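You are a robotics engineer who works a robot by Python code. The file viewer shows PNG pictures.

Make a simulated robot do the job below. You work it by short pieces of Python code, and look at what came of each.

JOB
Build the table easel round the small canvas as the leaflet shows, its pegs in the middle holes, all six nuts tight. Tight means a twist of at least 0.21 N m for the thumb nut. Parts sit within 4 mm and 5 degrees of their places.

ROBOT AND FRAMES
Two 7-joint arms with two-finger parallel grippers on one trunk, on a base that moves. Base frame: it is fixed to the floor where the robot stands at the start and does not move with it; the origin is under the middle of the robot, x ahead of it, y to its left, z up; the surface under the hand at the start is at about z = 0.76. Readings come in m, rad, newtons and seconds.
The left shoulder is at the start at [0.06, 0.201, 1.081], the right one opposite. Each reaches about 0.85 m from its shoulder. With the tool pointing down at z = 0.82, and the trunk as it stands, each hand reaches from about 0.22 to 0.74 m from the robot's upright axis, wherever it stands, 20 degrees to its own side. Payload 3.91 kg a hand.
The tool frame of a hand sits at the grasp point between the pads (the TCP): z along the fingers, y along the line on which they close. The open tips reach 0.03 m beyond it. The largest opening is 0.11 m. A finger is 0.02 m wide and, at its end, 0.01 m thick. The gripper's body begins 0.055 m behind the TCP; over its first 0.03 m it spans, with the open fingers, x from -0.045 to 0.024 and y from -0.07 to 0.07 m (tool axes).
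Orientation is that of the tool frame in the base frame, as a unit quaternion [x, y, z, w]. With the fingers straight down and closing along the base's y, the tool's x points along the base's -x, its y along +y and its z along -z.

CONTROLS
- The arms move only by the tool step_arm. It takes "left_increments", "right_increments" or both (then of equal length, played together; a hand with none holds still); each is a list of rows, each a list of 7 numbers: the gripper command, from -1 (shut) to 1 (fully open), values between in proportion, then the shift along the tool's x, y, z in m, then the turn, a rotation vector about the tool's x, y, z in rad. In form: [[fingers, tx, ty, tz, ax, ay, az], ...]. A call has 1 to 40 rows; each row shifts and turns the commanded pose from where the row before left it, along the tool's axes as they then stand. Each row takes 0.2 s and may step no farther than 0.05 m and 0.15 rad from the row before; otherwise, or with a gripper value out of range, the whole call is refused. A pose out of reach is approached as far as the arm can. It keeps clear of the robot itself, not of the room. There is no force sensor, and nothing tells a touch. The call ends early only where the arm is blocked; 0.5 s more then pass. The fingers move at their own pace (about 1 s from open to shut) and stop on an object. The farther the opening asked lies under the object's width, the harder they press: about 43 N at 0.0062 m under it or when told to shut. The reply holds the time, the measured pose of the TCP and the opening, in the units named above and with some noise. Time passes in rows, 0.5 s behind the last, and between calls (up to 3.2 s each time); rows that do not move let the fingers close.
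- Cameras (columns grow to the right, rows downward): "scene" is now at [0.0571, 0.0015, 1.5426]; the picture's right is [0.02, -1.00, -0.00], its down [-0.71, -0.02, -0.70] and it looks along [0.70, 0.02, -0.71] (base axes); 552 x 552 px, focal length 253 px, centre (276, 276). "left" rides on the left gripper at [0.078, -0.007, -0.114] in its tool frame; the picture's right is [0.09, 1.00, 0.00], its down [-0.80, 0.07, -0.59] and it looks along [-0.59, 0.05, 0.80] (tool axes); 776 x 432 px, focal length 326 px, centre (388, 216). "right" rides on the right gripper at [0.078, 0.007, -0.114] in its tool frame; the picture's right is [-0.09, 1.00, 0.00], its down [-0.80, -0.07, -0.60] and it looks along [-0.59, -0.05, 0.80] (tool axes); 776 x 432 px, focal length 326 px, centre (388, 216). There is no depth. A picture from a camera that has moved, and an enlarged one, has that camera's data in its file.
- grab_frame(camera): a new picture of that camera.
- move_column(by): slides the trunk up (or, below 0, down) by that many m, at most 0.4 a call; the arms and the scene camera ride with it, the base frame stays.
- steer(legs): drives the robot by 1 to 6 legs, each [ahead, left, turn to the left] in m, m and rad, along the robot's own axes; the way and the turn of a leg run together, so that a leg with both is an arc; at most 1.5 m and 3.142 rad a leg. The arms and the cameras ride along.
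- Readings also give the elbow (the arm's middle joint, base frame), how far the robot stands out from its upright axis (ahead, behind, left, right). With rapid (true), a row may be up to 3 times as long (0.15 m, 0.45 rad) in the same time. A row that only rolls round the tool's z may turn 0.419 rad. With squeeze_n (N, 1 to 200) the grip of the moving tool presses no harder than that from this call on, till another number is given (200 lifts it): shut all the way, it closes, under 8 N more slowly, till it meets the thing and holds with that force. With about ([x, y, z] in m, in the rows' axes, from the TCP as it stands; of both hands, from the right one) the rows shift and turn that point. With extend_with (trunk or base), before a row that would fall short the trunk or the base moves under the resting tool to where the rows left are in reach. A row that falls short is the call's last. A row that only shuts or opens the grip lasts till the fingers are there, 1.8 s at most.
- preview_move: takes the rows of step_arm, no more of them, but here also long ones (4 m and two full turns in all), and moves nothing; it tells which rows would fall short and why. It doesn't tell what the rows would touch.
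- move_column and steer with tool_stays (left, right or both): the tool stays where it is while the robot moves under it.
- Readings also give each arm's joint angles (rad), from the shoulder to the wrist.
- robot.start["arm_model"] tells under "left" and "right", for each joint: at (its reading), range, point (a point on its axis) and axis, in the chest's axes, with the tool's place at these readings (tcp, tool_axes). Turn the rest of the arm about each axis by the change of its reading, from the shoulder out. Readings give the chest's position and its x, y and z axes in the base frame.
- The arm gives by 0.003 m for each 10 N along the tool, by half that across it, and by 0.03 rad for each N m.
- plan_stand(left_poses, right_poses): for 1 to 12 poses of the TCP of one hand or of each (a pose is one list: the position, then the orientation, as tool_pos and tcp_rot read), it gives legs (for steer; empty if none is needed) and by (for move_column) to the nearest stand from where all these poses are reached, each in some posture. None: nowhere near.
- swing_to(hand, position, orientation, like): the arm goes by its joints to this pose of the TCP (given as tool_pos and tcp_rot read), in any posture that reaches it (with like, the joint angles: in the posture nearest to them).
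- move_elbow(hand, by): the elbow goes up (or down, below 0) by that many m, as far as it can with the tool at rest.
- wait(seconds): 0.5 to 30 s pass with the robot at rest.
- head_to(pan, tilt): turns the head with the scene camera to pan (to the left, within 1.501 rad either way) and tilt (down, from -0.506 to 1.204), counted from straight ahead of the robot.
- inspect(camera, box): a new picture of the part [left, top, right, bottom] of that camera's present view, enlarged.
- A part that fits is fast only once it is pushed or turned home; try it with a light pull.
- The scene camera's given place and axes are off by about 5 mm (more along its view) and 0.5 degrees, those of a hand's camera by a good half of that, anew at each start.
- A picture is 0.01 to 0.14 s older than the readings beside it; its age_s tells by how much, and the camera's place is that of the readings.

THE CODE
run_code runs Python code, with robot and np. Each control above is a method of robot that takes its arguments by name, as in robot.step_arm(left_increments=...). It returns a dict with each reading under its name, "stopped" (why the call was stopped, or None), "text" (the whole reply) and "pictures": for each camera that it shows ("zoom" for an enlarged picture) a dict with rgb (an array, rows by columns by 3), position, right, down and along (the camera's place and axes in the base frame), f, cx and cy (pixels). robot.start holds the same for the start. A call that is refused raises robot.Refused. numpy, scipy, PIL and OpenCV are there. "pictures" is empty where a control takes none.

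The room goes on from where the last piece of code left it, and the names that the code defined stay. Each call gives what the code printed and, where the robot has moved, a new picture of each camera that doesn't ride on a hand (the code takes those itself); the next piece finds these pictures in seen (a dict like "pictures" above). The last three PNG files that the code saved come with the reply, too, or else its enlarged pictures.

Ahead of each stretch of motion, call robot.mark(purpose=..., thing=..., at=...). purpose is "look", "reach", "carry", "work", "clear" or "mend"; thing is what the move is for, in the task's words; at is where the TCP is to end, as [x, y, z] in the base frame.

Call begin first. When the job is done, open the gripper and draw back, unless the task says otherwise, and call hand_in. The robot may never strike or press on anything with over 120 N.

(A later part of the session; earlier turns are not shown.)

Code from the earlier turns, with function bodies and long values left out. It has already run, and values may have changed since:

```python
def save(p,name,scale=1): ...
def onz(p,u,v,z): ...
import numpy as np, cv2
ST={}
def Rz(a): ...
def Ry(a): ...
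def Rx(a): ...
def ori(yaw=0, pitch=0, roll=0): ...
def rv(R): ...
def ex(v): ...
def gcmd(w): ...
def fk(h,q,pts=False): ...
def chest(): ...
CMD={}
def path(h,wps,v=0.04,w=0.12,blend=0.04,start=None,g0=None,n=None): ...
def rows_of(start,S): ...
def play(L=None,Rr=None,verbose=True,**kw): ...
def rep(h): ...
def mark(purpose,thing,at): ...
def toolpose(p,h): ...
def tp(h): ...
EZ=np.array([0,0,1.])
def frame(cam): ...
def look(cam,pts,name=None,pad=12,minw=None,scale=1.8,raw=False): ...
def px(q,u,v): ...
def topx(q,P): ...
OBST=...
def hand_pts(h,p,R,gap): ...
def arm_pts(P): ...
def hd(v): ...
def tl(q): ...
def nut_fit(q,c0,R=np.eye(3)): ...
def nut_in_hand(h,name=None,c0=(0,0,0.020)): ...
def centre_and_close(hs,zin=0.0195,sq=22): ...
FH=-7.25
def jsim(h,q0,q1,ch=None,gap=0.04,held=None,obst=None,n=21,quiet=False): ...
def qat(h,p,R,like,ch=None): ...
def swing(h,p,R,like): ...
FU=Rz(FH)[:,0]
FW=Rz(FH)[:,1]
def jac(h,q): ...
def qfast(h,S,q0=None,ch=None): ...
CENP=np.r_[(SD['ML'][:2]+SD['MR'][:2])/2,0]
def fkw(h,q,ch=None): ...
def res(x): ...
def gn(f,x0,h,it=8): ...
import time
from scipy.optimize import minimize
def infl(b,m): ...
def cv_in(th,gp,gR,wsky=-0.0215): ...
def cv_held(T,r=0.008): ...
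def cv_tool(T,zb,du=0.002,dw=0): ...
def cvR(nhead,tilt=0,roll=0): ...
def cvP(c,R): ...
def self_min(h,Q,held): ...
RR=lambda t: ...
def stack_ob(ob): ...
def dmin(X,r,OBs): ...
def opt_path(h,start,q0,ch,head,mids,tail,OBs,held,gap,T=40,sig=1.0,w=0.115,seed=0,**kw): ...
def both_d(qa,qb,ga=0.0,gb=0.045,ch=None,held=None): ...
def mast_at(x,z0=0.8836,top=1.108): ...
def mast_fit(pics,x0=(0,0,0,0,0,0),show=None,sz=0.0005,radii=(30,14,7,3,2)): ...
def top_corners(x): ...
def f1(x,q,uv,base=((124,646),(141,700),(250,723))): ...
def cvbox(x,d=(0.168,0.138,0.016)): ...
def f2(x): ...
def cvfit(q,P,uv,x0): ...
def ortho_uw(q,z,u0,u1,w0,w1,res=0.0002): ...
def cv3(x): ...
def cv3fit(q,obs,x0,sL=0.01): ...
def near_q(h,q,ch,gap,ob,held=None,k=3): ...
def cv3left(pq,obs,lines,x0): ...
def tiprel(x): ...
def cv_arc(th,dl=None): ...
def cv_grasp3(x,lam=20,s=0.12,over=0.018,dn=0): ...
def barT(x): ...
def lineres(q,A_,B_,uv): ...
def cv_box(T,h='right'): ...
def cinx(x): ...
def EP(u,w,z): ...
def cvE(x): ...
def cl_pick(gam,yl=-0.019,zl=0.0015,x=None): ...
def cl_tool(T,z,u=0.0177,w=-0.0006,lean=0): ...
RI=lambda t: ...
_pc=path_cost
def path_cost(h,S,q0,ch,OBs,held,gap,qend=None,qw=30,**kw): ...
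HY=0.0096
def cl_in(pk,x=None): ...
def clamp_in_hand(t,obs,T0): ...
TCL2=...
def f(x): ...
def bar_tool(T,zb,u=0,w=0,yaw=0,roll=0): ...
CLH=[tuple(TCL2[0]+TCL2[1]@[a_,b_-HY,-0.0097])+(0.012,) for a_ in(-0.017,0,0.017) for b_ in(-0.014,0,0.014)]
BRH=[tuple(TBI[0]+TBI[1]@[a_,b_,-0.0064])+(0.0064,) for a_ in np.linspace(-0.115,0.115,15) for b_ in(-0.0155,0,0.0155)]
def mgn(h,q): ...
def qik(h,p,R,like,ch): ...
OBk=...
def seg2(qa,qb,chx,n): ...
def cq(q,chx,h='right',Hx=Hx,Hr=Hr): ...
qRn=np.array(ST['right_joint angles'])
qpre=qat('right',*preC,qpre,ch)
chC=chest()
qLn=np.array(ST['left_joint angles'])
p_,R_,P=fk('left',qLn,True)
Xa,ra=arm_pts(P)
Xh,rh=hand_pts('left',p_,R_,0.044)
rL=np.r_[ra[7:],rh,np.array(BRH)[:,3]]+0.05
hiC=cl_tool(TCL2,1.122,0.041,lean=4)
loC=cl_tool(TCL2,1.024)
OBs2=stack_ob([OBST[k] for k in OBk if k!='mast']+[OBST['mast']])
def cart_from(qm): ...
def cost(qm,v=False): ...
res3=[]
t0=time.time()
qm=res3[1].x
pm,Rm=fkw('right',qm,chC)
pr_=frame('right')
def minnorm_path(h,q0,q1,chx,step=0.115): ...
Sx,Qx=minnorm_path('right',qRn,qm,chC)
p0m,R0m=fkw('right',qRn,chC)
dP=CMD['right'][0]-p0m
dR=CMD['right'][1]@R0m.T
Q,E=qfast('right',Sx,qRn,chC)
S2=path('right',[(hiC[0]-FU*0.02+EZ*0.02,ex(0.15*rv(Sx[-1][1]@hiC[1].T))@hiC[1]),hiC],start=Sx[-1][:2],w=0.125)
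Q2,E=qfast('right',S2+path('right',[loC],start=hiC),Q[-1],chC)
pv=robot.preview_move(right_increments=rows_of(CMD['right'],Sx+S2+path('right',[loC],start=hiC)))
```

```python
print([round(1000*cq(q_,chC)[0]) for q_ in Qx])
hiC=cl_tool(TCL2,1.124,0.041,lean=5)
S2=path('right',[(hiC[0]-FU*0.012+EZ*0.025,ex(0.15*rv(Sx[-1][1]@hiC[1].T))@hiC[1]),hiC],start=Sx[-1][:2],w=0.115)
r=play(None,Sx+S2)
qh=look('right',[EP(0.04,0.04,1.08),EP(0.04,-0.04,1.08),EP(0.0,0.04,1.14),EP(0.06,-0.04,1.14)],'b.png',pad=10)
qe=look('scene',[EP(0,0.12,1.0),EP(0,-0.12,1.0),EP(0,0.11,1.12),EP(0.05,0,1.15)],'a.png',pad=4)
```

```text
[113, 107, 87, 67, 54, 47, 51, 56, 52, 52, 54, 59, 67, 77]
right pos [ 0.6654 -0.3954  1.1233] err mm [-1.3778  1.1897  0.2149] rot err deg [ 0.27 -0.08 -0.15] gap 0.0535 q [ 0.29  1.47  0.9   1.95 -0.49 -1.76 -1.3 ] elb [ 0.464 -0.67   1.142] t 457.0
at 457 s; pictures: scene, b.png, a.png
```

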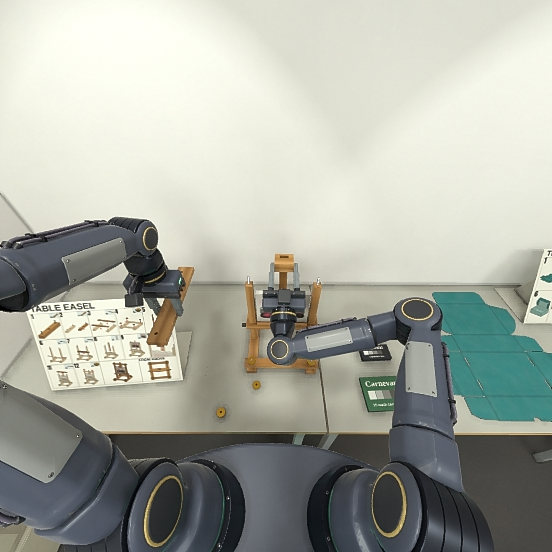

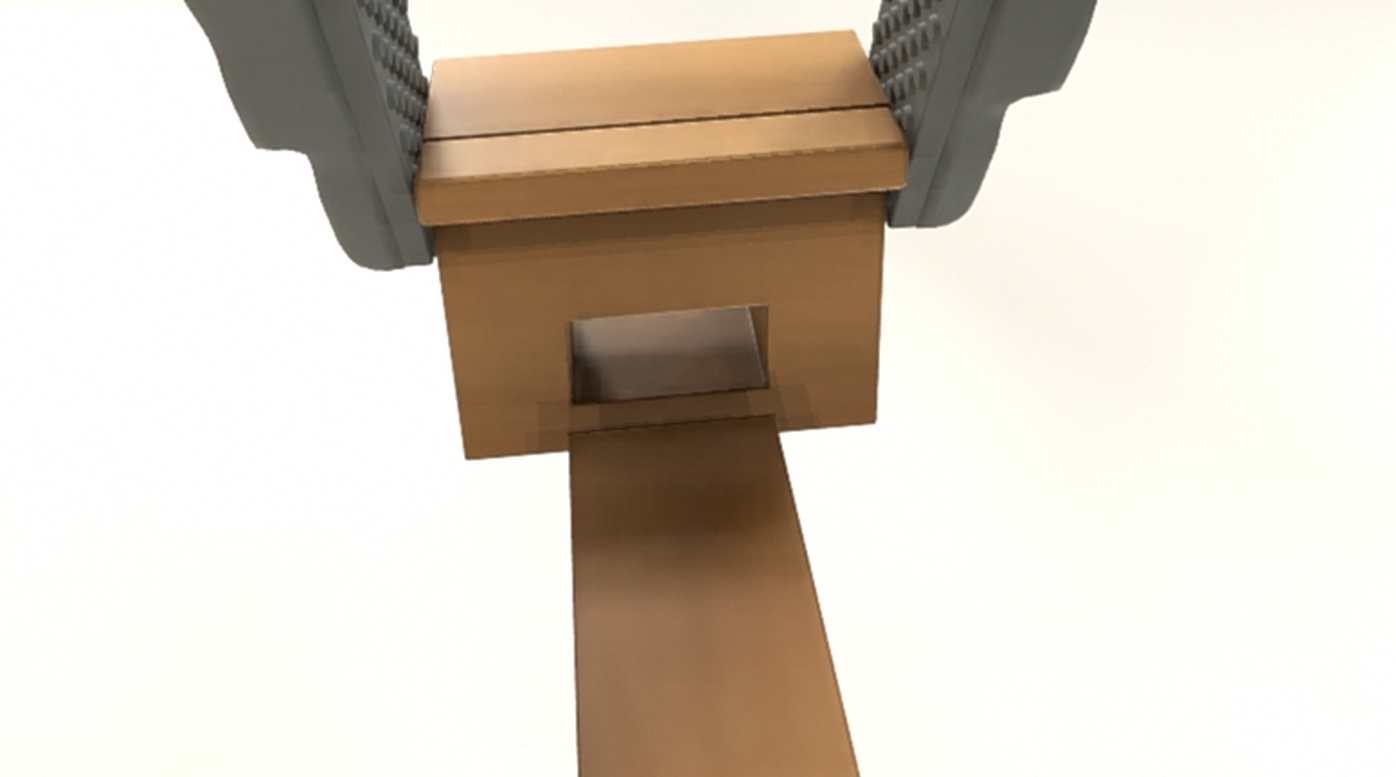

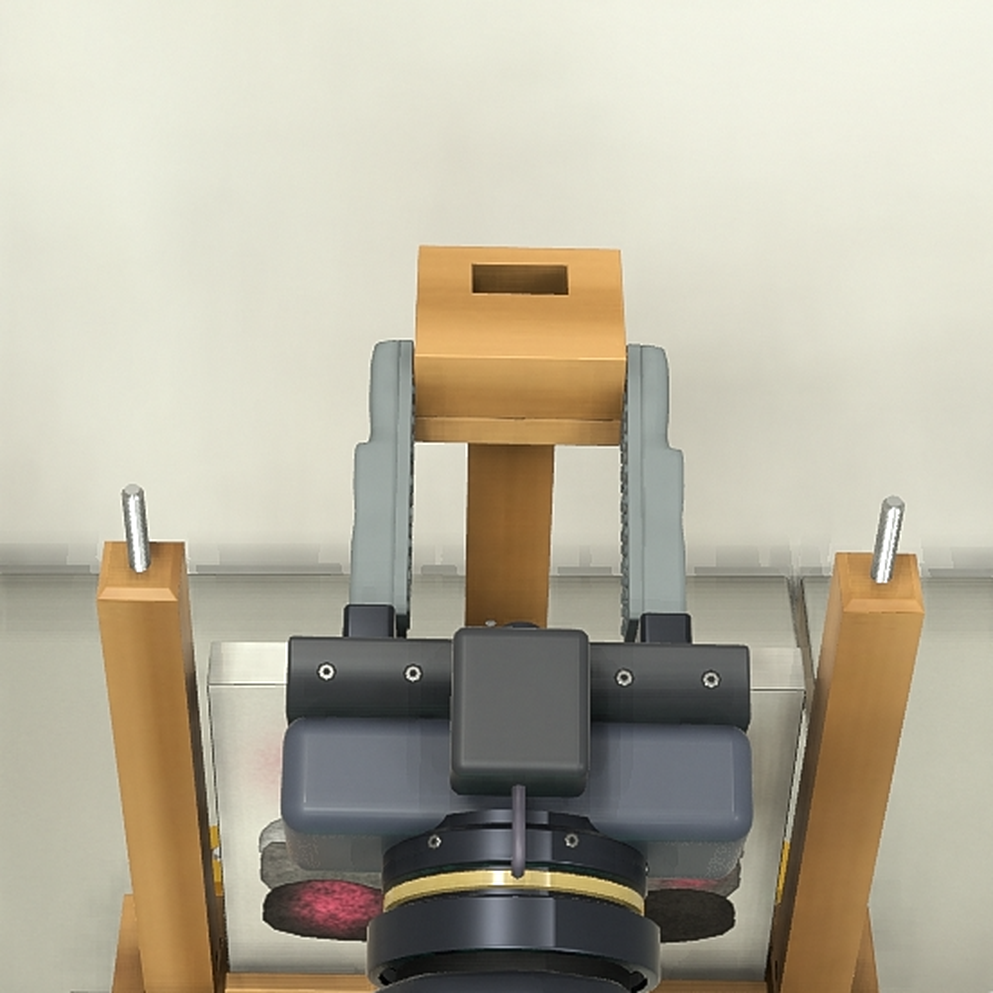

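```python
th_=tl(qh)
TCL3=clamp_in_hand(th_,dict(b0=(433,61),b1=(854,30),t0=(423,141),t1=(890,104),f0=(415,181),f1=(908,141),l0=(419,225),l1=(906,187),r0=(466,460),r1=(877,423),h0=(568,319),h1=(768,303),h2=(771,389),h3=(571,405)),TCL2)
a,A=toolpose(qh['raw'],'right');Rk=A@TCL3[1];hk=a+A@TCL3[0]
print('hole told',np.round([(hk-CENP)@FU,(hk-CENP)@FW,hk[2]],4),'block y axis',(Rz(-FH)@Rk[:,1]).round(3),'x',(Rz(-FH)@Rk[:,0]).round(3))
def f(x):
    # x: mast front-top edge's middle from the hole's centre (u,w,z), lean u, lean w, yaw ; scene offset
    Rm_=Rz(FH+x[5])@Ry(x[3])@Rx(-x[4]);m=hk+FU*x[0]+FW*x[1]+EZ*x[2];so=x[6:9];r=[]
    for sg_,uv,uv2,us in((1,(569,433),(579,775),(468,384)),(-1,(776,414),(859,775),(556,385))):
        P=m+Rm_@[0,sg_*0.012,0];r+=list(np.ravel(topx(qh,P))-uv);r.append(lineres(qh,P,P-Rm_[:,2]*0.06,uv2));r+=list(np.ravel(topx(qe,P+so))-us)
    for (sx_,sy_),uv in(((1,1),(419,246)),((-1,1),(621,249)),((-1,-1),(626,359)),((1,-1),(414,354))):
        r+=list(np.ravel(topx(qe,hk+Rk@[sx_*SX*0.0268,sy_*0.024-HY,-0.0194]+so))-uv)
    return np.r_[r,so/0.003,(x[3]-6)/0.3,x[5]/1.0]
SX=np.sign(Rk[:,0]@FW)
x=gn(f,[-0.005,0,-0.016,6,0,0,0,0,0],[1e-3]*3+[0.3]*3+[1e-3]*3);print((x*([1000]*3+[1]*3+[1000]*3)).round(2),f(x).round(1),(gn.sd*([1000]*3+[1]*3+[1000]*3)).round(2))
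XK=x
```

```text
clamp [ 0.1  -0.09 -0.18] [0.   0.09 0.  ] 3.8
hole told [ 0.0402 -0.0006  1.1245] block y axis [ 0.996 -0.    -0.085] x [0.001 1.    0.004]
[ -3.23   0.83 -13.9    5.69  -0.06   0.19  -1.05  -0.71  -1.  ] [-1.   0.1  1.7  0.4 -0.5  0.5  0.3 -1.7  1.4 -0.4 -0.6 -0.8 -1.4 -0.3  0.1  0.3  0.2  1.6 -0.4 -0.2 -0.3 -1.   0.2] [0.18 0.07 0.16 0.28 0.13 0.43 1.56 0.26 1.41]
at 457 s; pictures: none, as the robot has not moved
```

```python
a_,A_t=tp('right');pc,Rc_=CMD['right']
off=(pc-a)  # commanded minus told at the picture
def cl_cmd(u,w,z,lean): p_,R_=cl_tool(TCL3,z,u,w,lean);return p_+off,R_
hu,hw_,hz=(hk-CENP)@FU,(hk-CENP)@FW,hk[2]
tu,tw,tz=hu+XK[0]+0.0055+0.0002,hw_+XK[1],hz+XK[2]+0.0014
ax=lambda d:(tu-0.0003+d*np.sin(np.radians(5.7)),tw,tz+d*np.cos(np.radians(5.7)))
wp=[cl_cmd(*ax(0.004),5.5)+(-1,0.006),cl_cmd(*ax(-0.012),5.5)+(-1,0.006),cl_cmd(0.0265,tw,1.062,3)+(-1,0.014),cl_cmd(0.0238,tw,1.040,2.2)+(-1,0.01)]
S=path('right',wp,blend=0.003);print(len(S),[np.round((s[0]-pc)*1000,1).tolist() for s in S])
r=play(None,S)
qh=look('right',[EP(0.02,0.04,1.0),EP(0.02,-0.04,1.0),EP(-0.02,0.04,1.06),EP(0.04,-0.04,1.06)],'b.png',pad=10)
qe=look('scene',[EP(0,0.12,1.0),EP(0,-0.12,1.0),EP(0,0.11,1.12),EP(0.05,0,1.15)],'a.png',pad=4)
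```

```text
10 [[1.7, 0.3, -5.0], [2.4, 0.5, -10.6], [1.8, 0.6, -16.3], [1.3, 0.6, -22.0], [-1.9, 1.0, -32.2], [-6.5, 1.6, -44.8], [-11.0, 2.2, -57.4], [-14.0, 2.6, -68.5], [-15.1, 2.7, -78.0], [-16.1, 2.8, -86.8]]
right pos [ 0.6491 -0.3936  1.0364] err mm [-1.5716  0.1531  0.0785] rot err deg [ 0.07 -0.18  0.09] gap 0.0535 q [ 0.34  1.68  0.74  1.84 -0.75 -1.83 -1.25] elb [ 0.46  -0.658  1.071] t 459.3
at 459 s; pictures: scene, b.png, a.png
```

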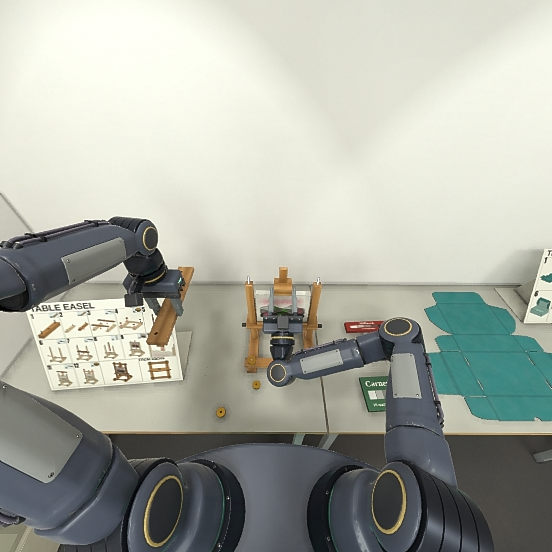

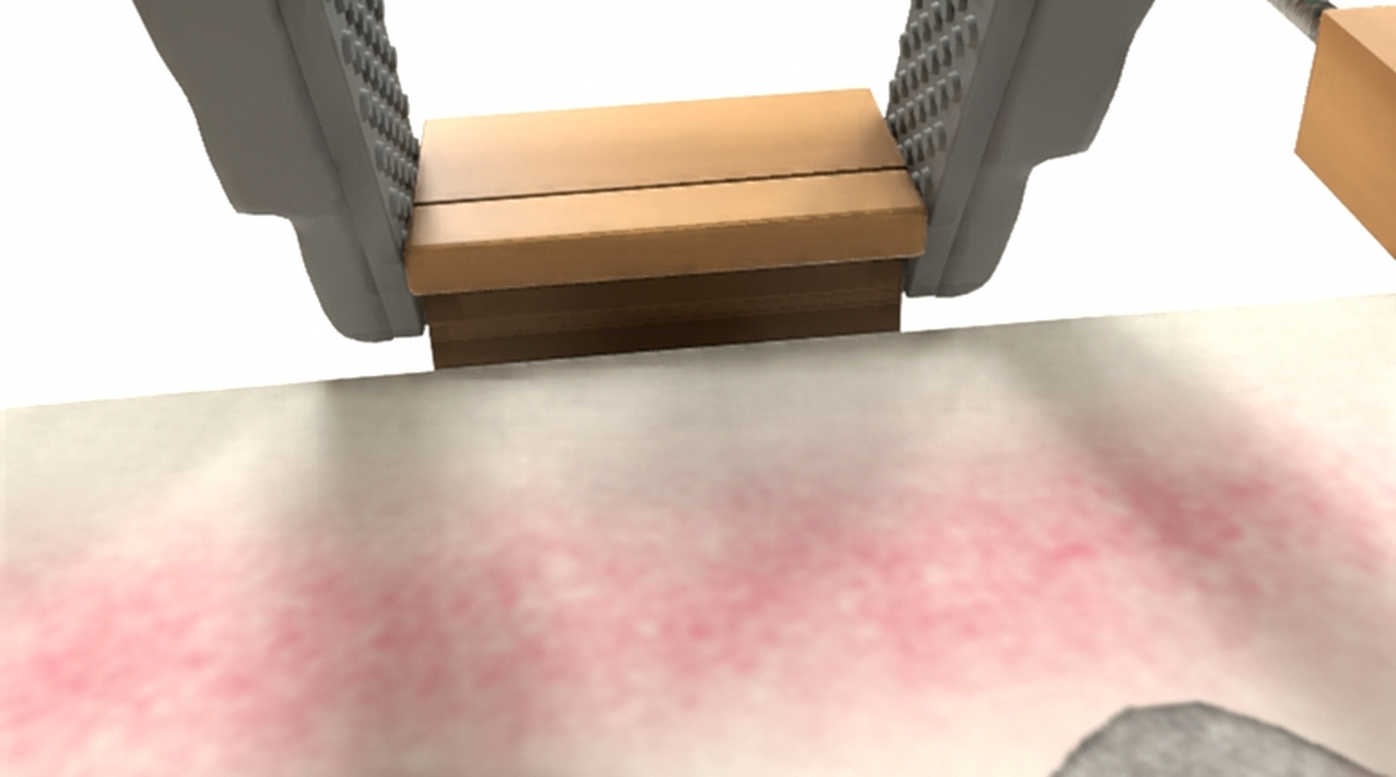

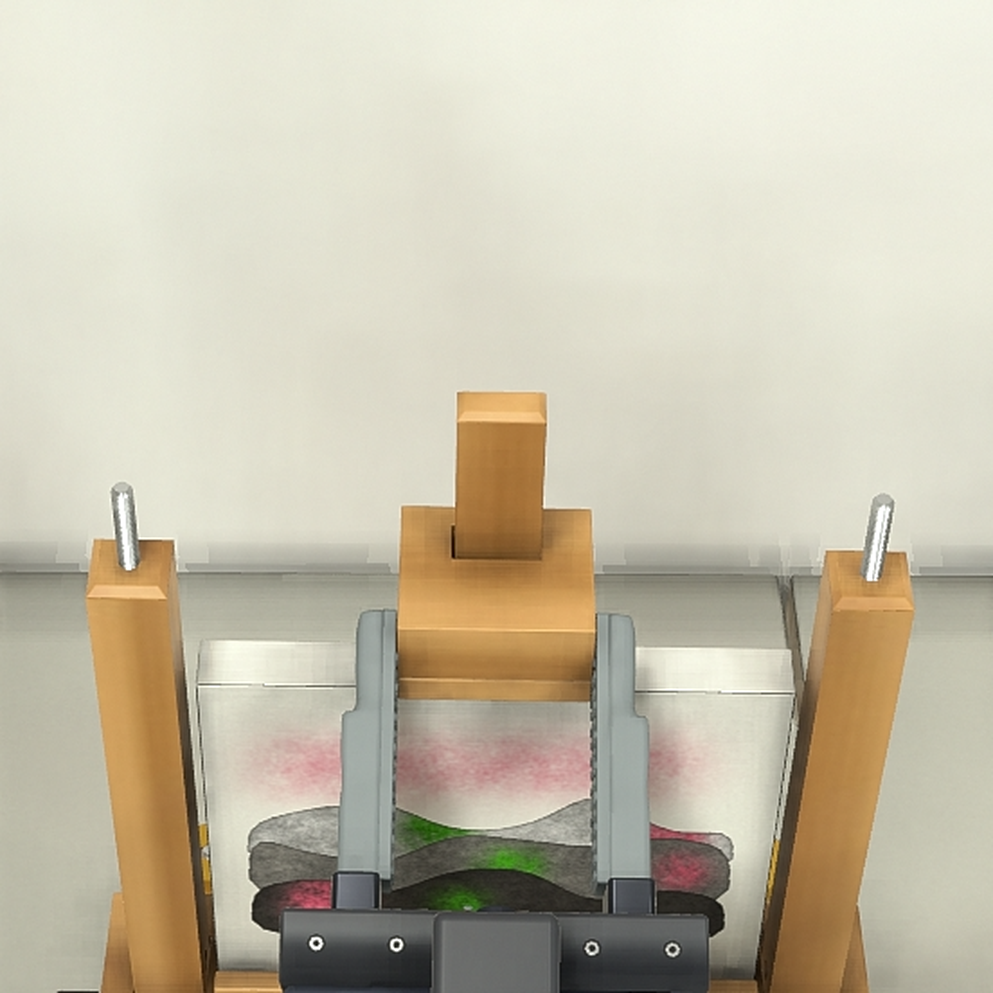

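```python
TCL4=clamp_in_hand(tl(qh),dict(b0=(425,120),b1=(870,88),t0=(413,205),t1=(906,167),f0=(406,248),f1=(925,206),l0=(410,294),l1=(924,254)),TCL3)
a,A=toolpose(qh['raw'],'right');Rk=A@TCL3[1];hk=a+A@TCL3[0]
def f(x):
    so=x[2:5];r=[];m=hk+FU*x[0]+EZ*x[1];d=Rz(FH+x[5])@Rx(x[6])@[0,1,0]
    for uv in((0,408),(1396,294)): r.append(lineres(qh,m+d*0.05,m-d*0.05,uv))
    for uv in((198,684),(794,693)): r.append(lineres(qe,m+d*0.05+so,m-d*0.05+so,uv))
    for (sx_,sy_),uv in(((1,1),(402,506)),((-1,1),(591,509)),((-1,-1),(594,632)),((1,-1),(398,628))):
        r+=list(np.ravel(topx(qe,hk+Rk@[sx_*SX*0.0268,sy_*0.024-HY,-0.0194]+so))-uv)
    return np.r_[r,so/0.002]
x=gn(f,[-0.02,-0.016,0,0,0,0,0],[1e-3]*5+[0.3]*2);print((x*([1000]*5+[1]*2)).round(2),f(x).round(1))
m=hk+FU*x[0]+EZ*x[1];print('canvas front top edge in block frame (from centre; y, z)',((Rk.T@(m-hk))[1:]+[HY,0.0194])*1000,'lip inner -18.2')
```

```text
clamp [-0.31  0.01  0.35] [ 0.   -0.28  0.04] 2.0
[-23.77 -14.57   0.35   0.41  -0.53   0.17   0.17] [-0.1  0.   0.  -0.  -0.5  0.2 -0.8 -0.2  1.4 -0.6 -0.2  0.6  0.2  0.2 -0.3]
canvas front top edge in block frame (from centre; y, z) [-13.6469  34.7947] lip inner -18.2
at 459 s; pictures: none, as the robot has not moved
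```

```python
pc,Rc_=CMD['right'];pe=pc+Rk[:,2]*0.0131-Rk[:,1]*0.0022-FW*0.0005
r=play(None,path('right',[(pe,Rc_)],n=4,blend=0))
qe1=look('scene',[EP(0,0.12,1.0),EP(0,-0.12,1.0),EP(0,0.11,1.12),EP(0.05,0,1.15)],'b.png',pad=4)
mark('clear','clamp block',pe-Rc_[:,2]*0.04)
r=play(None,[(pe,Rc_,gcmd(0.07))])
qe=look('scene',[EP(0,0.12,1.0),EP(0,-0.12,1.0),EP(0,0.11,1.12),EP(0.05,0,1.15)],'a.png',pad=4)
qh=look('right',[EP(0.02,0.04,1.0),EP(0.02,-0.04,1.0),EP(-0.02,0.04,1.06),EP(0.04,-0.04,1.06)],'c.png',pad=10)
```

```text
right pos [ 0.6473 -0.3937  1.0238] err mm [-0.6724  0.2078  0.4932] rot err deg [-0.06 -0.33 -0.1 ] gap 0.0535 q [ 0.34  1.7   0.72  1.82 -0.77 -1.84 -1.23] elb [ 0.46  -0.652  1.065] t 460.7
right pos [ 0.6483 -0.3931  1.0232] err mm [ 0.3276  0.8078 -0.1068] rot err deg [-0.1  -0.27  0.06] gap 0.07 q [ 0.34  1.7   0.72  1.82 -0.77 -1.84 -1.23] elb [ 0.458 -0.655  1.062] t 461.5
at 462 s; pictures: scene, b.png, a.png, c.png
```

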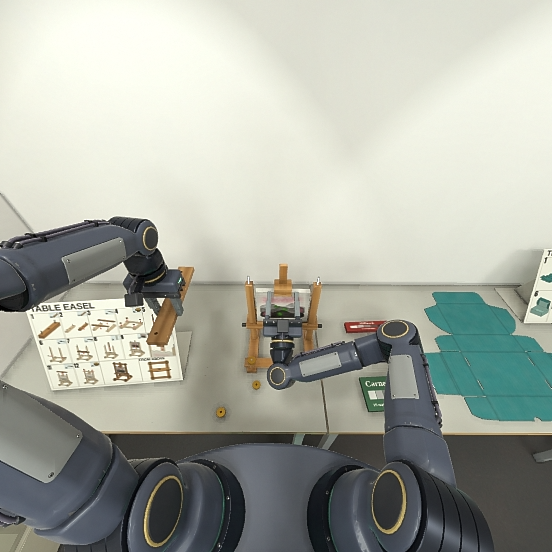

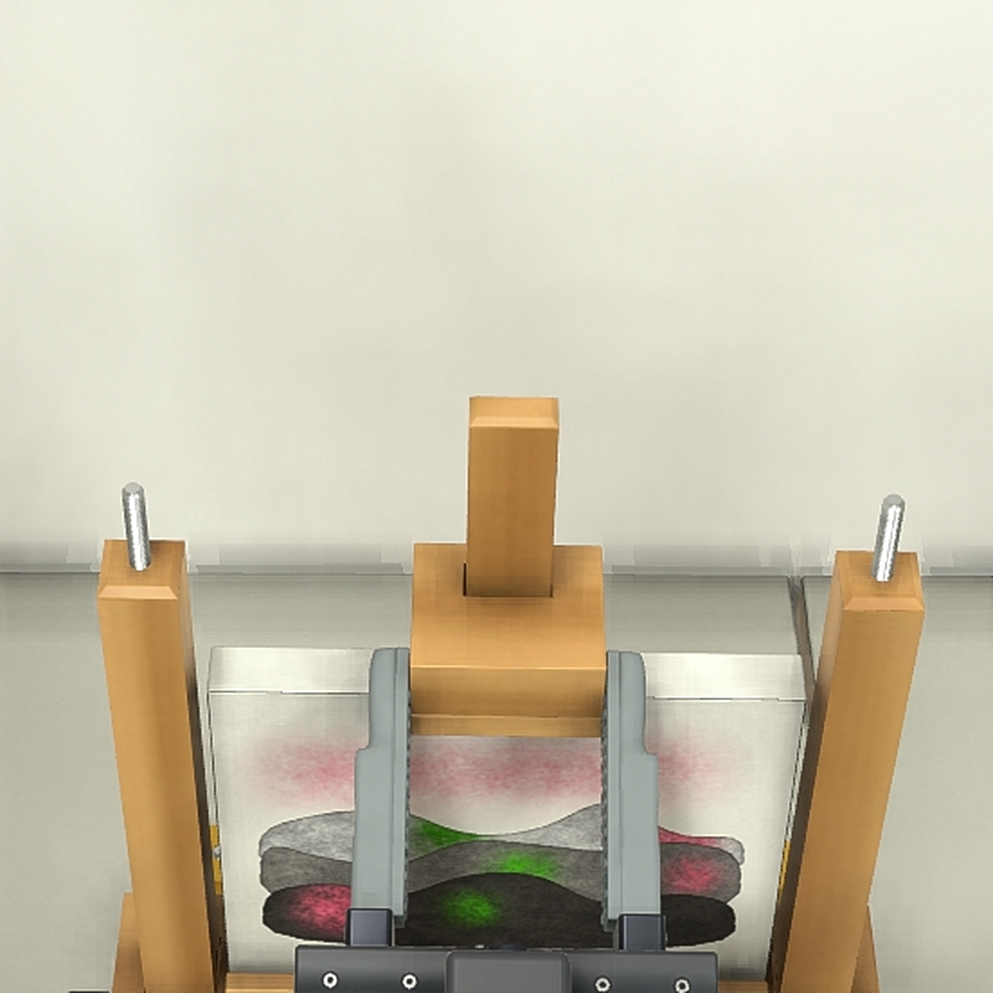

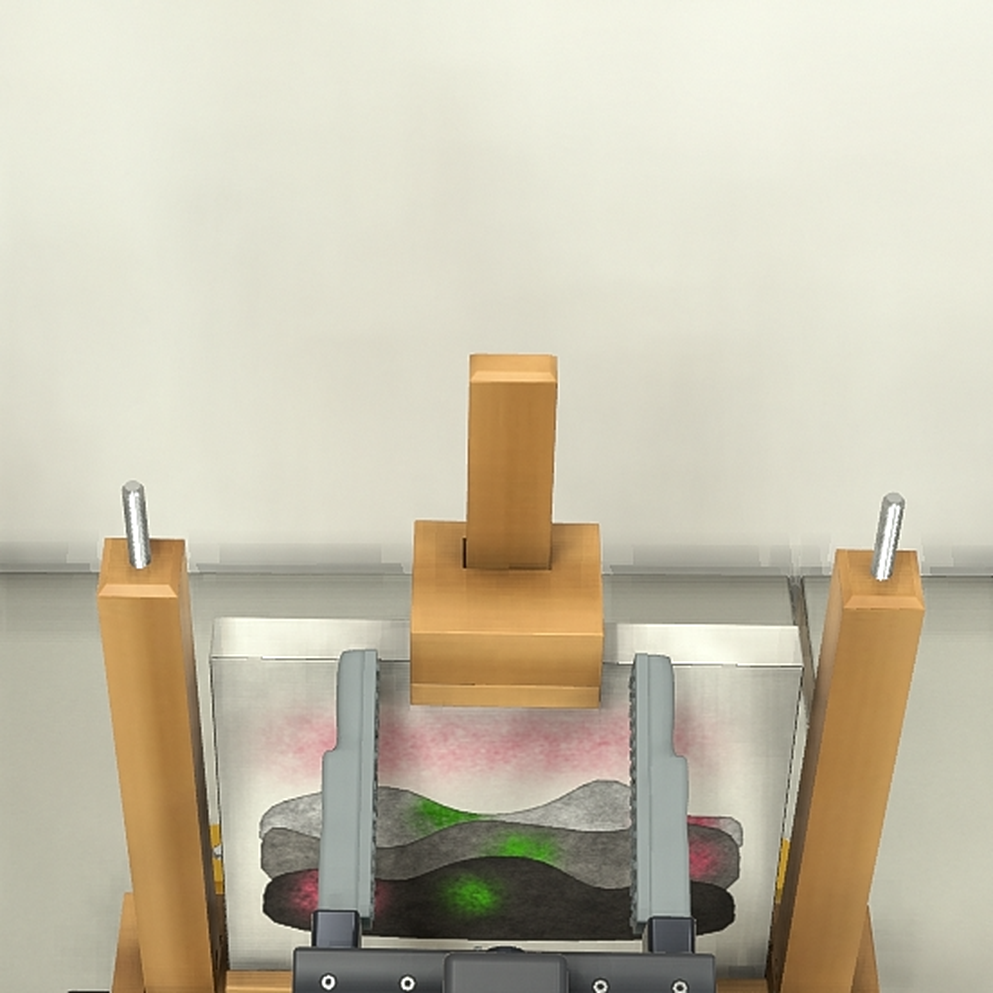

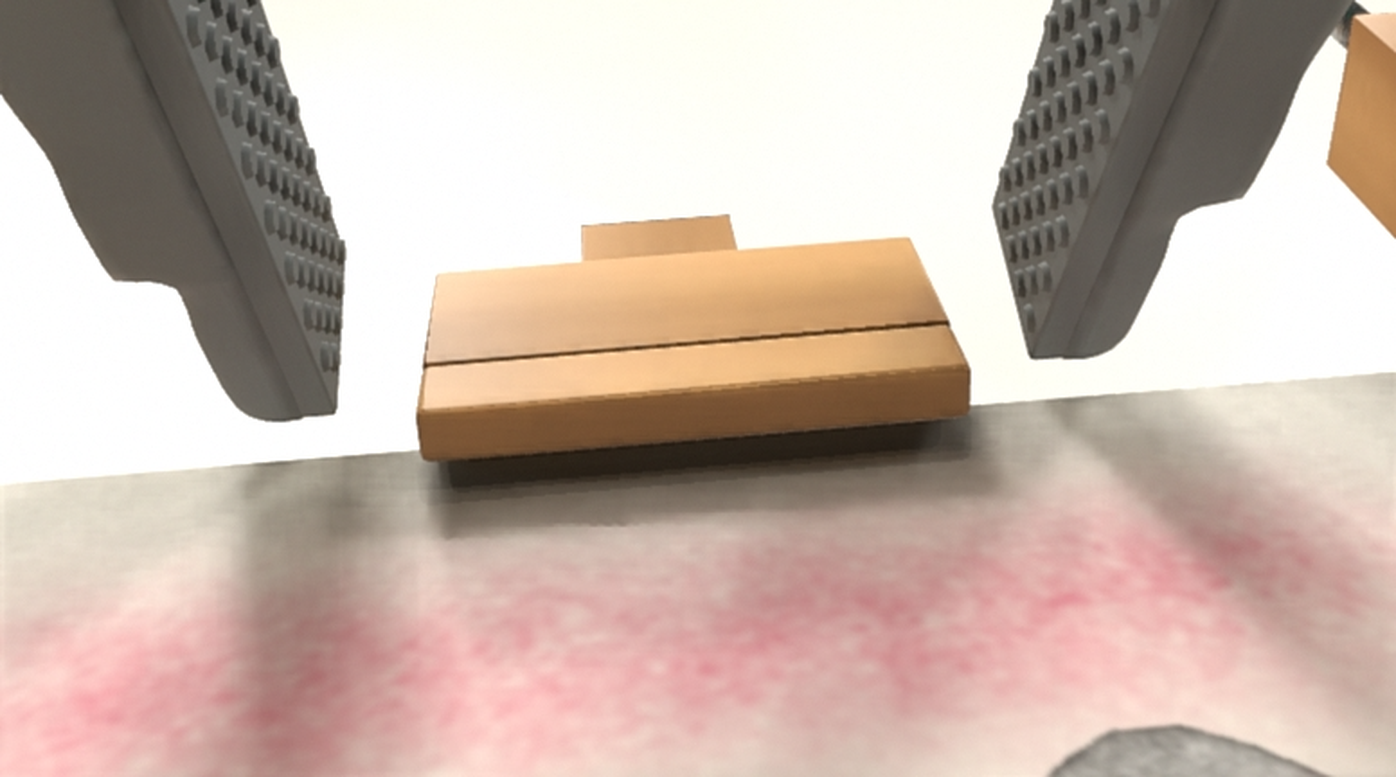

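```python
for k in('fr0','fr1','fr2','fr3','nutFL','nutFR'): print(k,np.round([(OBST[k][0]-CENP)@FU,(OBST[k][0]-CENP)@FW,OBST[k][0][2]],3),OBST[k][2],round(hd(OBST[k][1][:,0]),1))
NUTS={'left':np.array([0.440,-0.182,0.773]),'right':np.array([0.511,-0.2935,0.773])}
for h in NUTS: print(h,np.round([(NUTS[h]-CENP)@FU,(NUTS[h]-CENP)@FW],3))
```

```text
fr0 [ 0.   -0.1   0.77] [0.1298 0.0169 0.0105] -7.2
fr1 [-0.    0.1   0.77] [0.1298 0.0169 0.0105] -7.5
fr2 [ 0.105 -0.001  0.786] [0.125 0.015 0.006] 83.1
fr3 [-0.105  0.     0.786] [0.125 0.015 0.006] 82.8
nutFL [-0.105  0.101  0.8  ] [0.014 0.014 0.008] -7.2
nutFR [-0.105 -0.1    0.8  ] [0.014 0.014 0.008] -7.2
left [-0.259  0.184]
right [-0.174  0.082]
at 462 s; pictures: none, as the robot has not moved
```

```python
chC=chest();qR=np.array(ST['right_joint angles']);pc,Rc_=CMD['right']
OBST['clampE']=(EP(0.025,0,1.031),Rz(FH),np.array([0.025,0.027,0.014]));OBST.pop('mast0',None)
OBST['canvas']=(EP(0.009,0,0.953),Rz(FH)@Ry(6.5),np.array([0.008,0.084,0.0693]))
qn_=look('scene',[NUTS['left']+[0.02,0.02,0],NUTS['right']-[0.02,0.02,0]],'a.png',pad=6)
for h in NUTS:
    try: print(h,nut_fit(qn_,NUTS[h]),nut_fit.res)
    except Exception as e_: print(e_)
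retC=(pc-FU*0.04+EZ*0.005,ex(np.radians(14)*FW)@Rc_);print(retC[1][:,2])
Sr=path('right',[retC],n=3,blend=0);qret=qfast('right',Sr,qR,chC)[0][-1];print(qret.round(2))
OBk=[k for k in OBST if k in('leaflet','table','postL','postR','studML','studMR','mast','shelf2','canvas','clampE','fr0','fr1','fr3','nutFL','nutFR','pegML')]
OBs=stack_ob([OBST[k] for k in OBk]);Hx2,Hr2=hand_pts('right',np.zeros(3),np.eye(3),0.06);rL=rL-0.04
def seg3(qa,qb,n=11):
    o=[cq(qa*(1-t)+qb*t,chC,'right',Hx2,Hr2) for t in np.linspace(0,1,n)];return np.array([x[0] for x in o]),np.array([x[1] for x in o])
for yaw in(110,130,150):
    pn_=(NUTS['right']+[0,0,0.065],ori(yaw))
    for like in([0.7,1.0,0.4,1.9,-0.4,0.8,-2.0],[0.5,0.9,0.0,1.9,0,0.7,-2.0]):
        qn=qat('right',*pn_,like,chC);d,T=seg3(qret,qn);print(yaw,qn.round(2),(d*1000).round(),T[5].round(2))
```

```text
left [ 0.4425 -0.1813  0.7675] 0.11182887880588681
right [ 0.5208 -0.294   0.751 ] 0.10237764144524486
[ 0.9721 -0.1224  0.1999]
[ 0.37  1.69  0.82  2.06 -0.56 -1.88 -1.38]
110 [-0.67  1.22 -0.07  1.69 -0.46  0.49 -0.98] [36. 41. 42. 62. 71. 72. 47. 23. 15. 23. 19.] [ 0.52 -0.17  0.87]
110 [-0.82  1.24 -0.26  1.69 -0.03  0.45 -1.32] [36. 45. 46. 54. 62. 35.  5. -9. -5. 12. 19.] [ 0.52 -0.19  0.83]
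130 [-0.58  1.22  0.05  1.69 -0.68  0.55 -1.17] [36. 39. 40. 67. 72. 67. 64. 36. 22. 26. 24.] [ 0.52 -0.16  0.9 ]
130 [-0.77  1.23 -0.19  1.69 -0.19  0.46 -1.54] [36. 44. 45. 57. 65. 49. 17. -0. -0. 17. 24.] [ 0.52 -0.18  0.85]
150 [-0.47  1.23  0.18  1.69 -0.88  0.62 -1.38] [36. 38. 39. 71. 76. 70. 66. 48. 29. 29. 33.] [ 0.52 -0.15  0.92]
150 [-0.71  1.22 -0.12  1.69 -0.36  0.48 -1.76] [36. 42. 44. 60. 68. 62. 30.  9.  5. 19. 33.] [ 0.52 -0.17  0.86]
at 462 s; pictures: a.png
```

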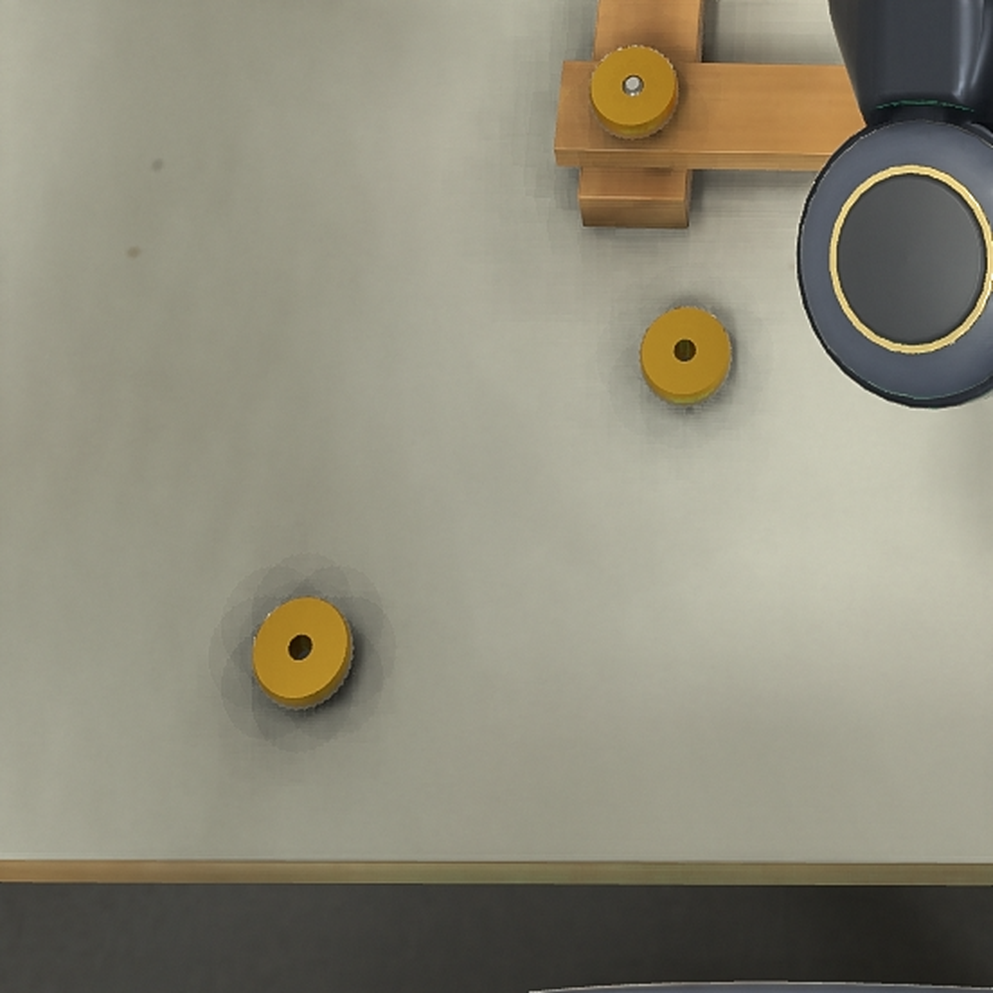

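```python
NUTS={'left':onz(*px(qn_,300,647),0.7735),'right':onz(*px(qn_,684,350),0.7735)};print(NUTS)
YR=150;pn_=(NUTS['right']+[0,0,0.05],ori(YR))
best=None
for like in([0.0,1.2,0.7,1.8,-1.2,0.9,-1.2],[-0.3,1.2,0.4,1.7,-1.0,0.7,-1.3],[-0.47,1.23,0.18,1.69,-0.88,0.62,-1.38]):
  for zt in(0.12,0.2):
    qn=qat('right',NUTS['right']+[-0.01,0.02,zt],ori(YR-15),like,chC)
    Sx,Qx=minnorm_path('right',qret,qn,chC,step=0.125);k=int(np.argmax(Qx[:,5]>0.4))+1;Sx,Qx=Sx[:k],Qx[:k]
    S2=path('right',[(pn_[0]+EZ*0.04,pn_[1]),pn_],start=Sx[-1][:2],w=0.125);Q,E=qfast('right',Sx+S2,qret,chC)
    cl=[round(1000*cq(q_,chC,'right',Hx2,Hr2)[0]) for q_ in Q];T=np.array([s[0] for s in Sx+S2])
    print(like[0],zt,len(Sx),len(S2),'len',np.linalg.norm(np.diff(T,axis=0),axis=1).sum().round(2),Q[-1].round(2),'min q6 after',Q[k:,5].min().round(2),cl,np.abs(np.diff(Q,axis=0)).max().round(2))
    if like[0]==-0.3 and zt==0.2: SN=Sr+Sx+S2
print([np.round(s[0],2).tolist() for s in SN[::2]])
```

```text
{'left': array([ 0.4409, -0.1821,  0.7735]), 'right': array([ 0.512 , -0.2943,  0.7735])}
0.0 0.12 21 9 len 0.55 [-0.32  1.3   0.36  1.67 -1.14  0.74 -1.23] min q6 after 0.41 [36, 30, 28, 37, 23, 31, 49, 48, 45, 48, 45, 50, 56, 66, 74, 78, 83, 87, 91, 95, 98, 99, 99, 98, 94, 85, 68, 52, 37, 32, 27] 0.13
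0.0 0.2 20 10 len 0.55 [-0.33  1.3   0.34  1.67 -1.13  0.72 -1.24] min q6 after 0.41 [36, 29, 26, 35, 18, 23, 43, 40, 32, 32, 27, 25, 28, 32, 40, 48, 50, 54, 58, 62, 66, 69, 78, 88, 90, 85, 76, 55, 37, 32, 27] 0.13
-0.3 0.12 21 8 len 0.53 [-0.43  1.27  0.22  1.67 -0.98  0.64 -1.32] min q6 after 0.42 [36, 31, 30, 35, 26, 35, 56, 70, 72, 70, 73, 77, 85, 94, 96, 98, 100, 102, 95, 88, 85, 86, 85, 83, 80, 64, 50, 36, 32, 27] 0.12
-0.3 0.2 20 8 len 0.52 [-0.43  1.27  0.21  1.67 -0.97  0.63 -1.33] min q6 after 0.42 [36, 30, 27, 33, 20, 26, 46, 61, 59, 53, 52, 54, 55, 61, 68, 70, 73, 76, 78, 80, 81, 85, 89, 89, 83, 61, 40, 32, 27] 0.13
-0.47 0.12 22 6 len 0.52 [-0.5   1.26  0.13  1.67 -0.85  0.58 -1.4 ] min q6 after 0.47 [36, 32, 31, 36, 28, 36, 55, 71, 74, 78, 82, 85, 86, 85, 85, 86, 88, 84, 75, 71, 68, 70, 76, 76, 73, 55, 39, 32, 27] 0.13
-0.47 0.2 21 7 len 0.51 [-0.5   1.26  0.13  1.67 -0.85  0.58 -1.4 ] min q6 after 0.49 [36, 30, 29, 36, 22, 28, 44, 66, 75, 69, 71, 72, 75, 82, 86, 88, 91, 92, 92, 93, 93, 83, 84, 87, 85, 61, 39, 32, 27] 0.14
[[0.63, -0.39, 1.02], [0.61, -0.39, 1.03], [0.62, -0.34, 1.04], [0.61, -0.28, 1.04], [0.6, -0.23, 1.04], [0.59, -0.2, 1.03], [0.57, -0.17, 1.01], [0.54, -0.15, 0.99], [0.52, -0.14, 0.98], [0.51, -0.15, 0.96], [0.5, -0.17, 0.95], [0.49, -0.19, 0.94], [0.5, -0.21, 0.93], [0.5, -0.25, 0.9], [0.51, -0.29, 0.86], [0.51, -0.29, 0.82]]
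at 462 s; pictures: none, as the robot has not moved
```

```python
g40=gcmd(0.042)
retC=(pc-FU*0.055+EZ*0.0,ex(np.radians(22)*FW)@Rc_)
Sr=path('right',[(pc-FU*0.02+EZ*0.002,ex(np.radians(6)*FW)@Rc_),retC],n=4,blend=0.01);Qr,_=qfast('right',Sr,qR,chC);qret=Qr[-1];print(Qr[:,5].round(2))
qn=qat('right',NUTS['right']+[-0.01,0.02,0.12],ori(YR-15),[-0.47,1.23,0.18,1.69,-0.88,0.62,-1.38],chC)
Sx,Qx=minnorm_path('right',qret,qn,chC,step=0.13);k=int(np.argmax(Qx[:,5]>0.4))+1;Sx,Qx=Sx[:k],Qx[:k]
S2=path('right',[(pn_[0]+EZ*0.04,pn_[1]),pn_],start=Sx[-1][:2],w=0.125)
SN=Sr+[(s[0],s[1],g40) for s in Sx+S2];Q,E=qfast('right',SN,qR,chC);print(len(SN),Q[-1].round(2),[round(1000*cq(q_,chC,'right',Hx2,Hr2)[0]) for q_ in Q])
pv=robot.preview_move(right_increments=rows_of(CMD['right'],SN));print(pv['text'][:600])
if 'every row is in reach' in pv['text'] and min(cq(q_,chC,'right',Hx2,Hr2)[0] for q_ in Q[4:])>0.025:
    mark('reach','nut',NUTS['right']+[0,0,0.0195])
    r=play(None,SN)
    qnr=look('right',[NUTS['right']+[a_,b_,0] for a_ in(-0.02,0.02) for b_ in(-0.02,0.02)],'b.png',pad=10)
    qe=look('scene',[EP(0,0.14,0.86),EP(0,-0.14,0.86),EP(0,0.11,1.12),EP(0.05,0,1.13)],'a.png',pad=4)
```

```text
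[-1.84 -1.85 -1.86 -1.88 -1.9 ]
32 [-0.51  1.26  0.12  1.67 -0.83  0.57 -1.42] [3, 12, 27, 40, 35, 37, 39, 41, 43, 46, 49, 52, 56, 60, 64, 69, 73, 78, 83, 82, 81, 80, 74, 67, 63, 64, 68, 69, 70, 60, 41, 32, 27]
every row is in reach
right pos [ 0.5115 -0.2945  0.8251] err mm [-0.5449 -0.1865  1.6   ] rot err deg [-0.14 -0.08 -0.02] gap 0.0423 q [-0.53  1.26  0.1   1.68 -0.81  0.55 -1.43] elb [ 0.445 -0.448  1.298] t 469.2
at 469 s; pictures: scene, b.png, a.png
```

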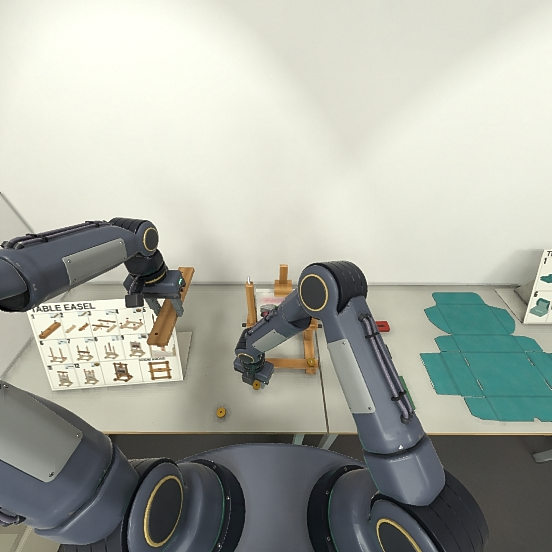

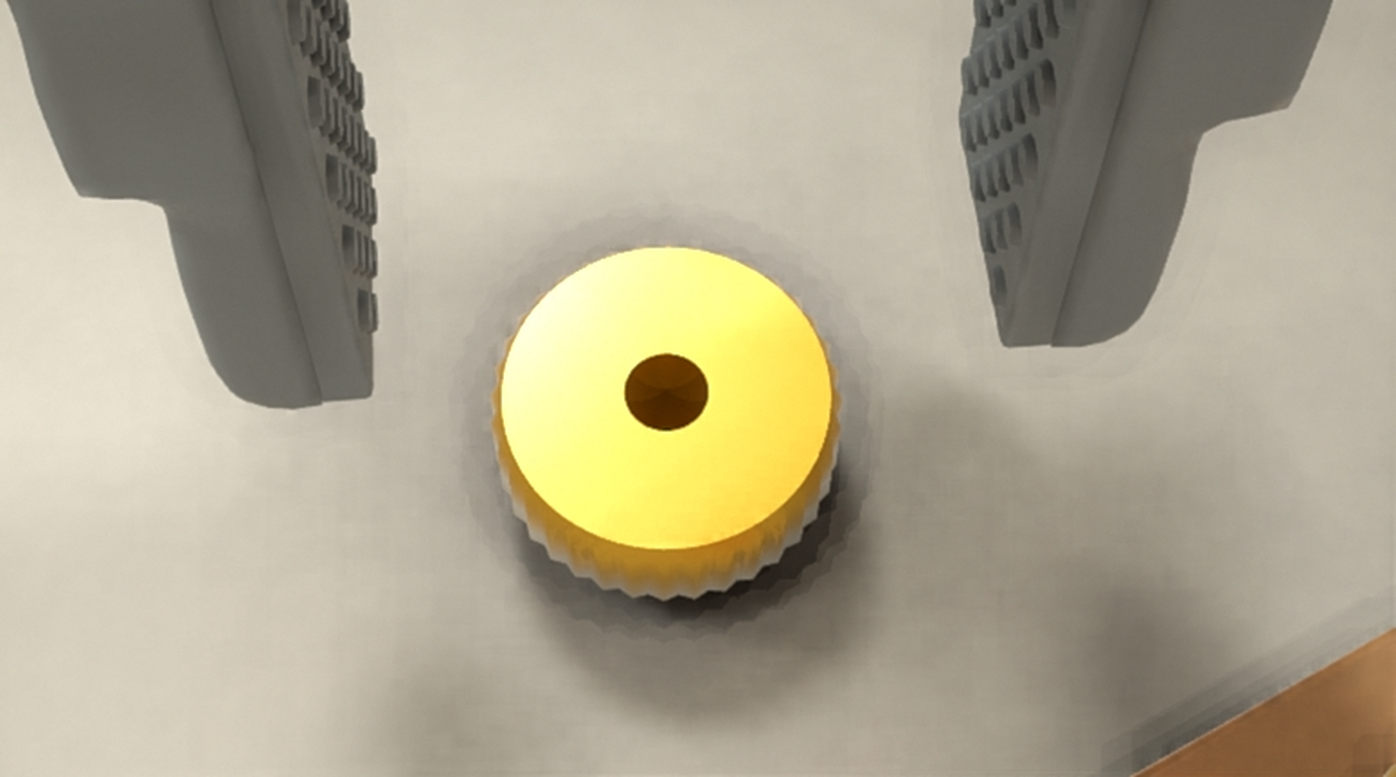

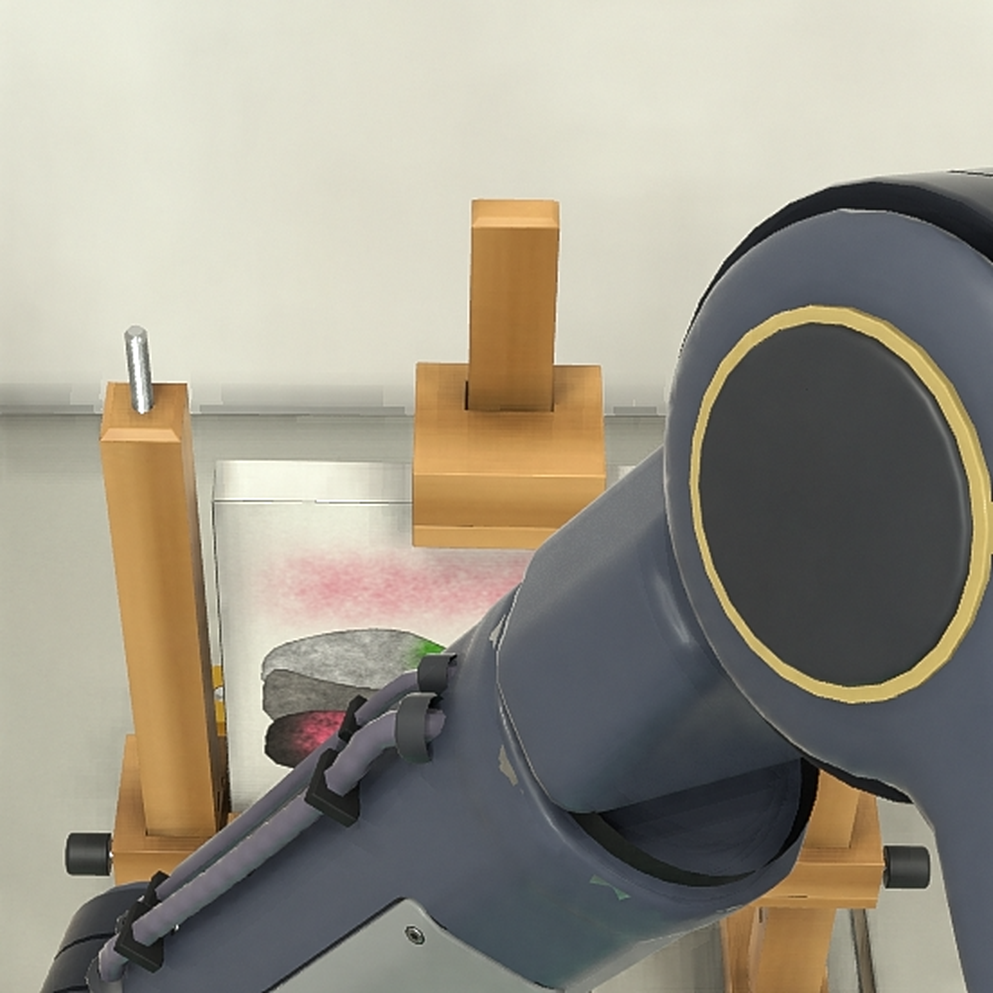

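```python
a,A=toolpose(qnr['raw'],'right');t=tl(qnr)
c0=onz(*px(t,666,391),0.051);n_=nut_fit(t,c0);print(n_*1000,nut_fit.res,'top z told',(a+A@n_)[2])
pc,Rc_=CMD['right'];tgt=pc+Rc_@[n_[0],n_[1],n_[2]-0.0195];print(tgt)
r=play(None,path('right',[(tgt,Rc_,gcmd(0.037))],n=3,blend=0))
r=centre_and_close(['right']);rep('right')
nR=nut_in_hand('right','a.png');print(nR*1000,nut_fit.res)
```

```text
[ 0.5987  1.0152 51.547 ] 0.03989772905101108 top z told 0.7732558758769444
[ 0.5121 -0.2955  0.7915]
right pos [ 0.512  -0.2947  0.792 ] err mm [-0.0558  0.792   0.547 ] rot err deg [0.25 0.05 0.09] gap 0.0374 q [-0.52  1.34  0.07  1.64 -0.83  0.5  -1.41] elb [ 0.458 -0.439  1.274] t 470.4
right [-0.4445 -0.0655 19.4823] 0.022693728963702614
right pos [ 0.5119 -0.2948  0.7923] err mm [-0.1558  0.692   0.847 ] rot err deg [ 0.11 -0.03 -0.02] gap 0.0255 q [-0.52  1.34  0.06  1.64 -0.83  0.5  -1.41] elb [ 0.458 -0.436  1.272] t 471.9
[-0.4805  0.0017 19.3471] 0.021715795415440386
at 472 s; pictures: scene, a.png
```

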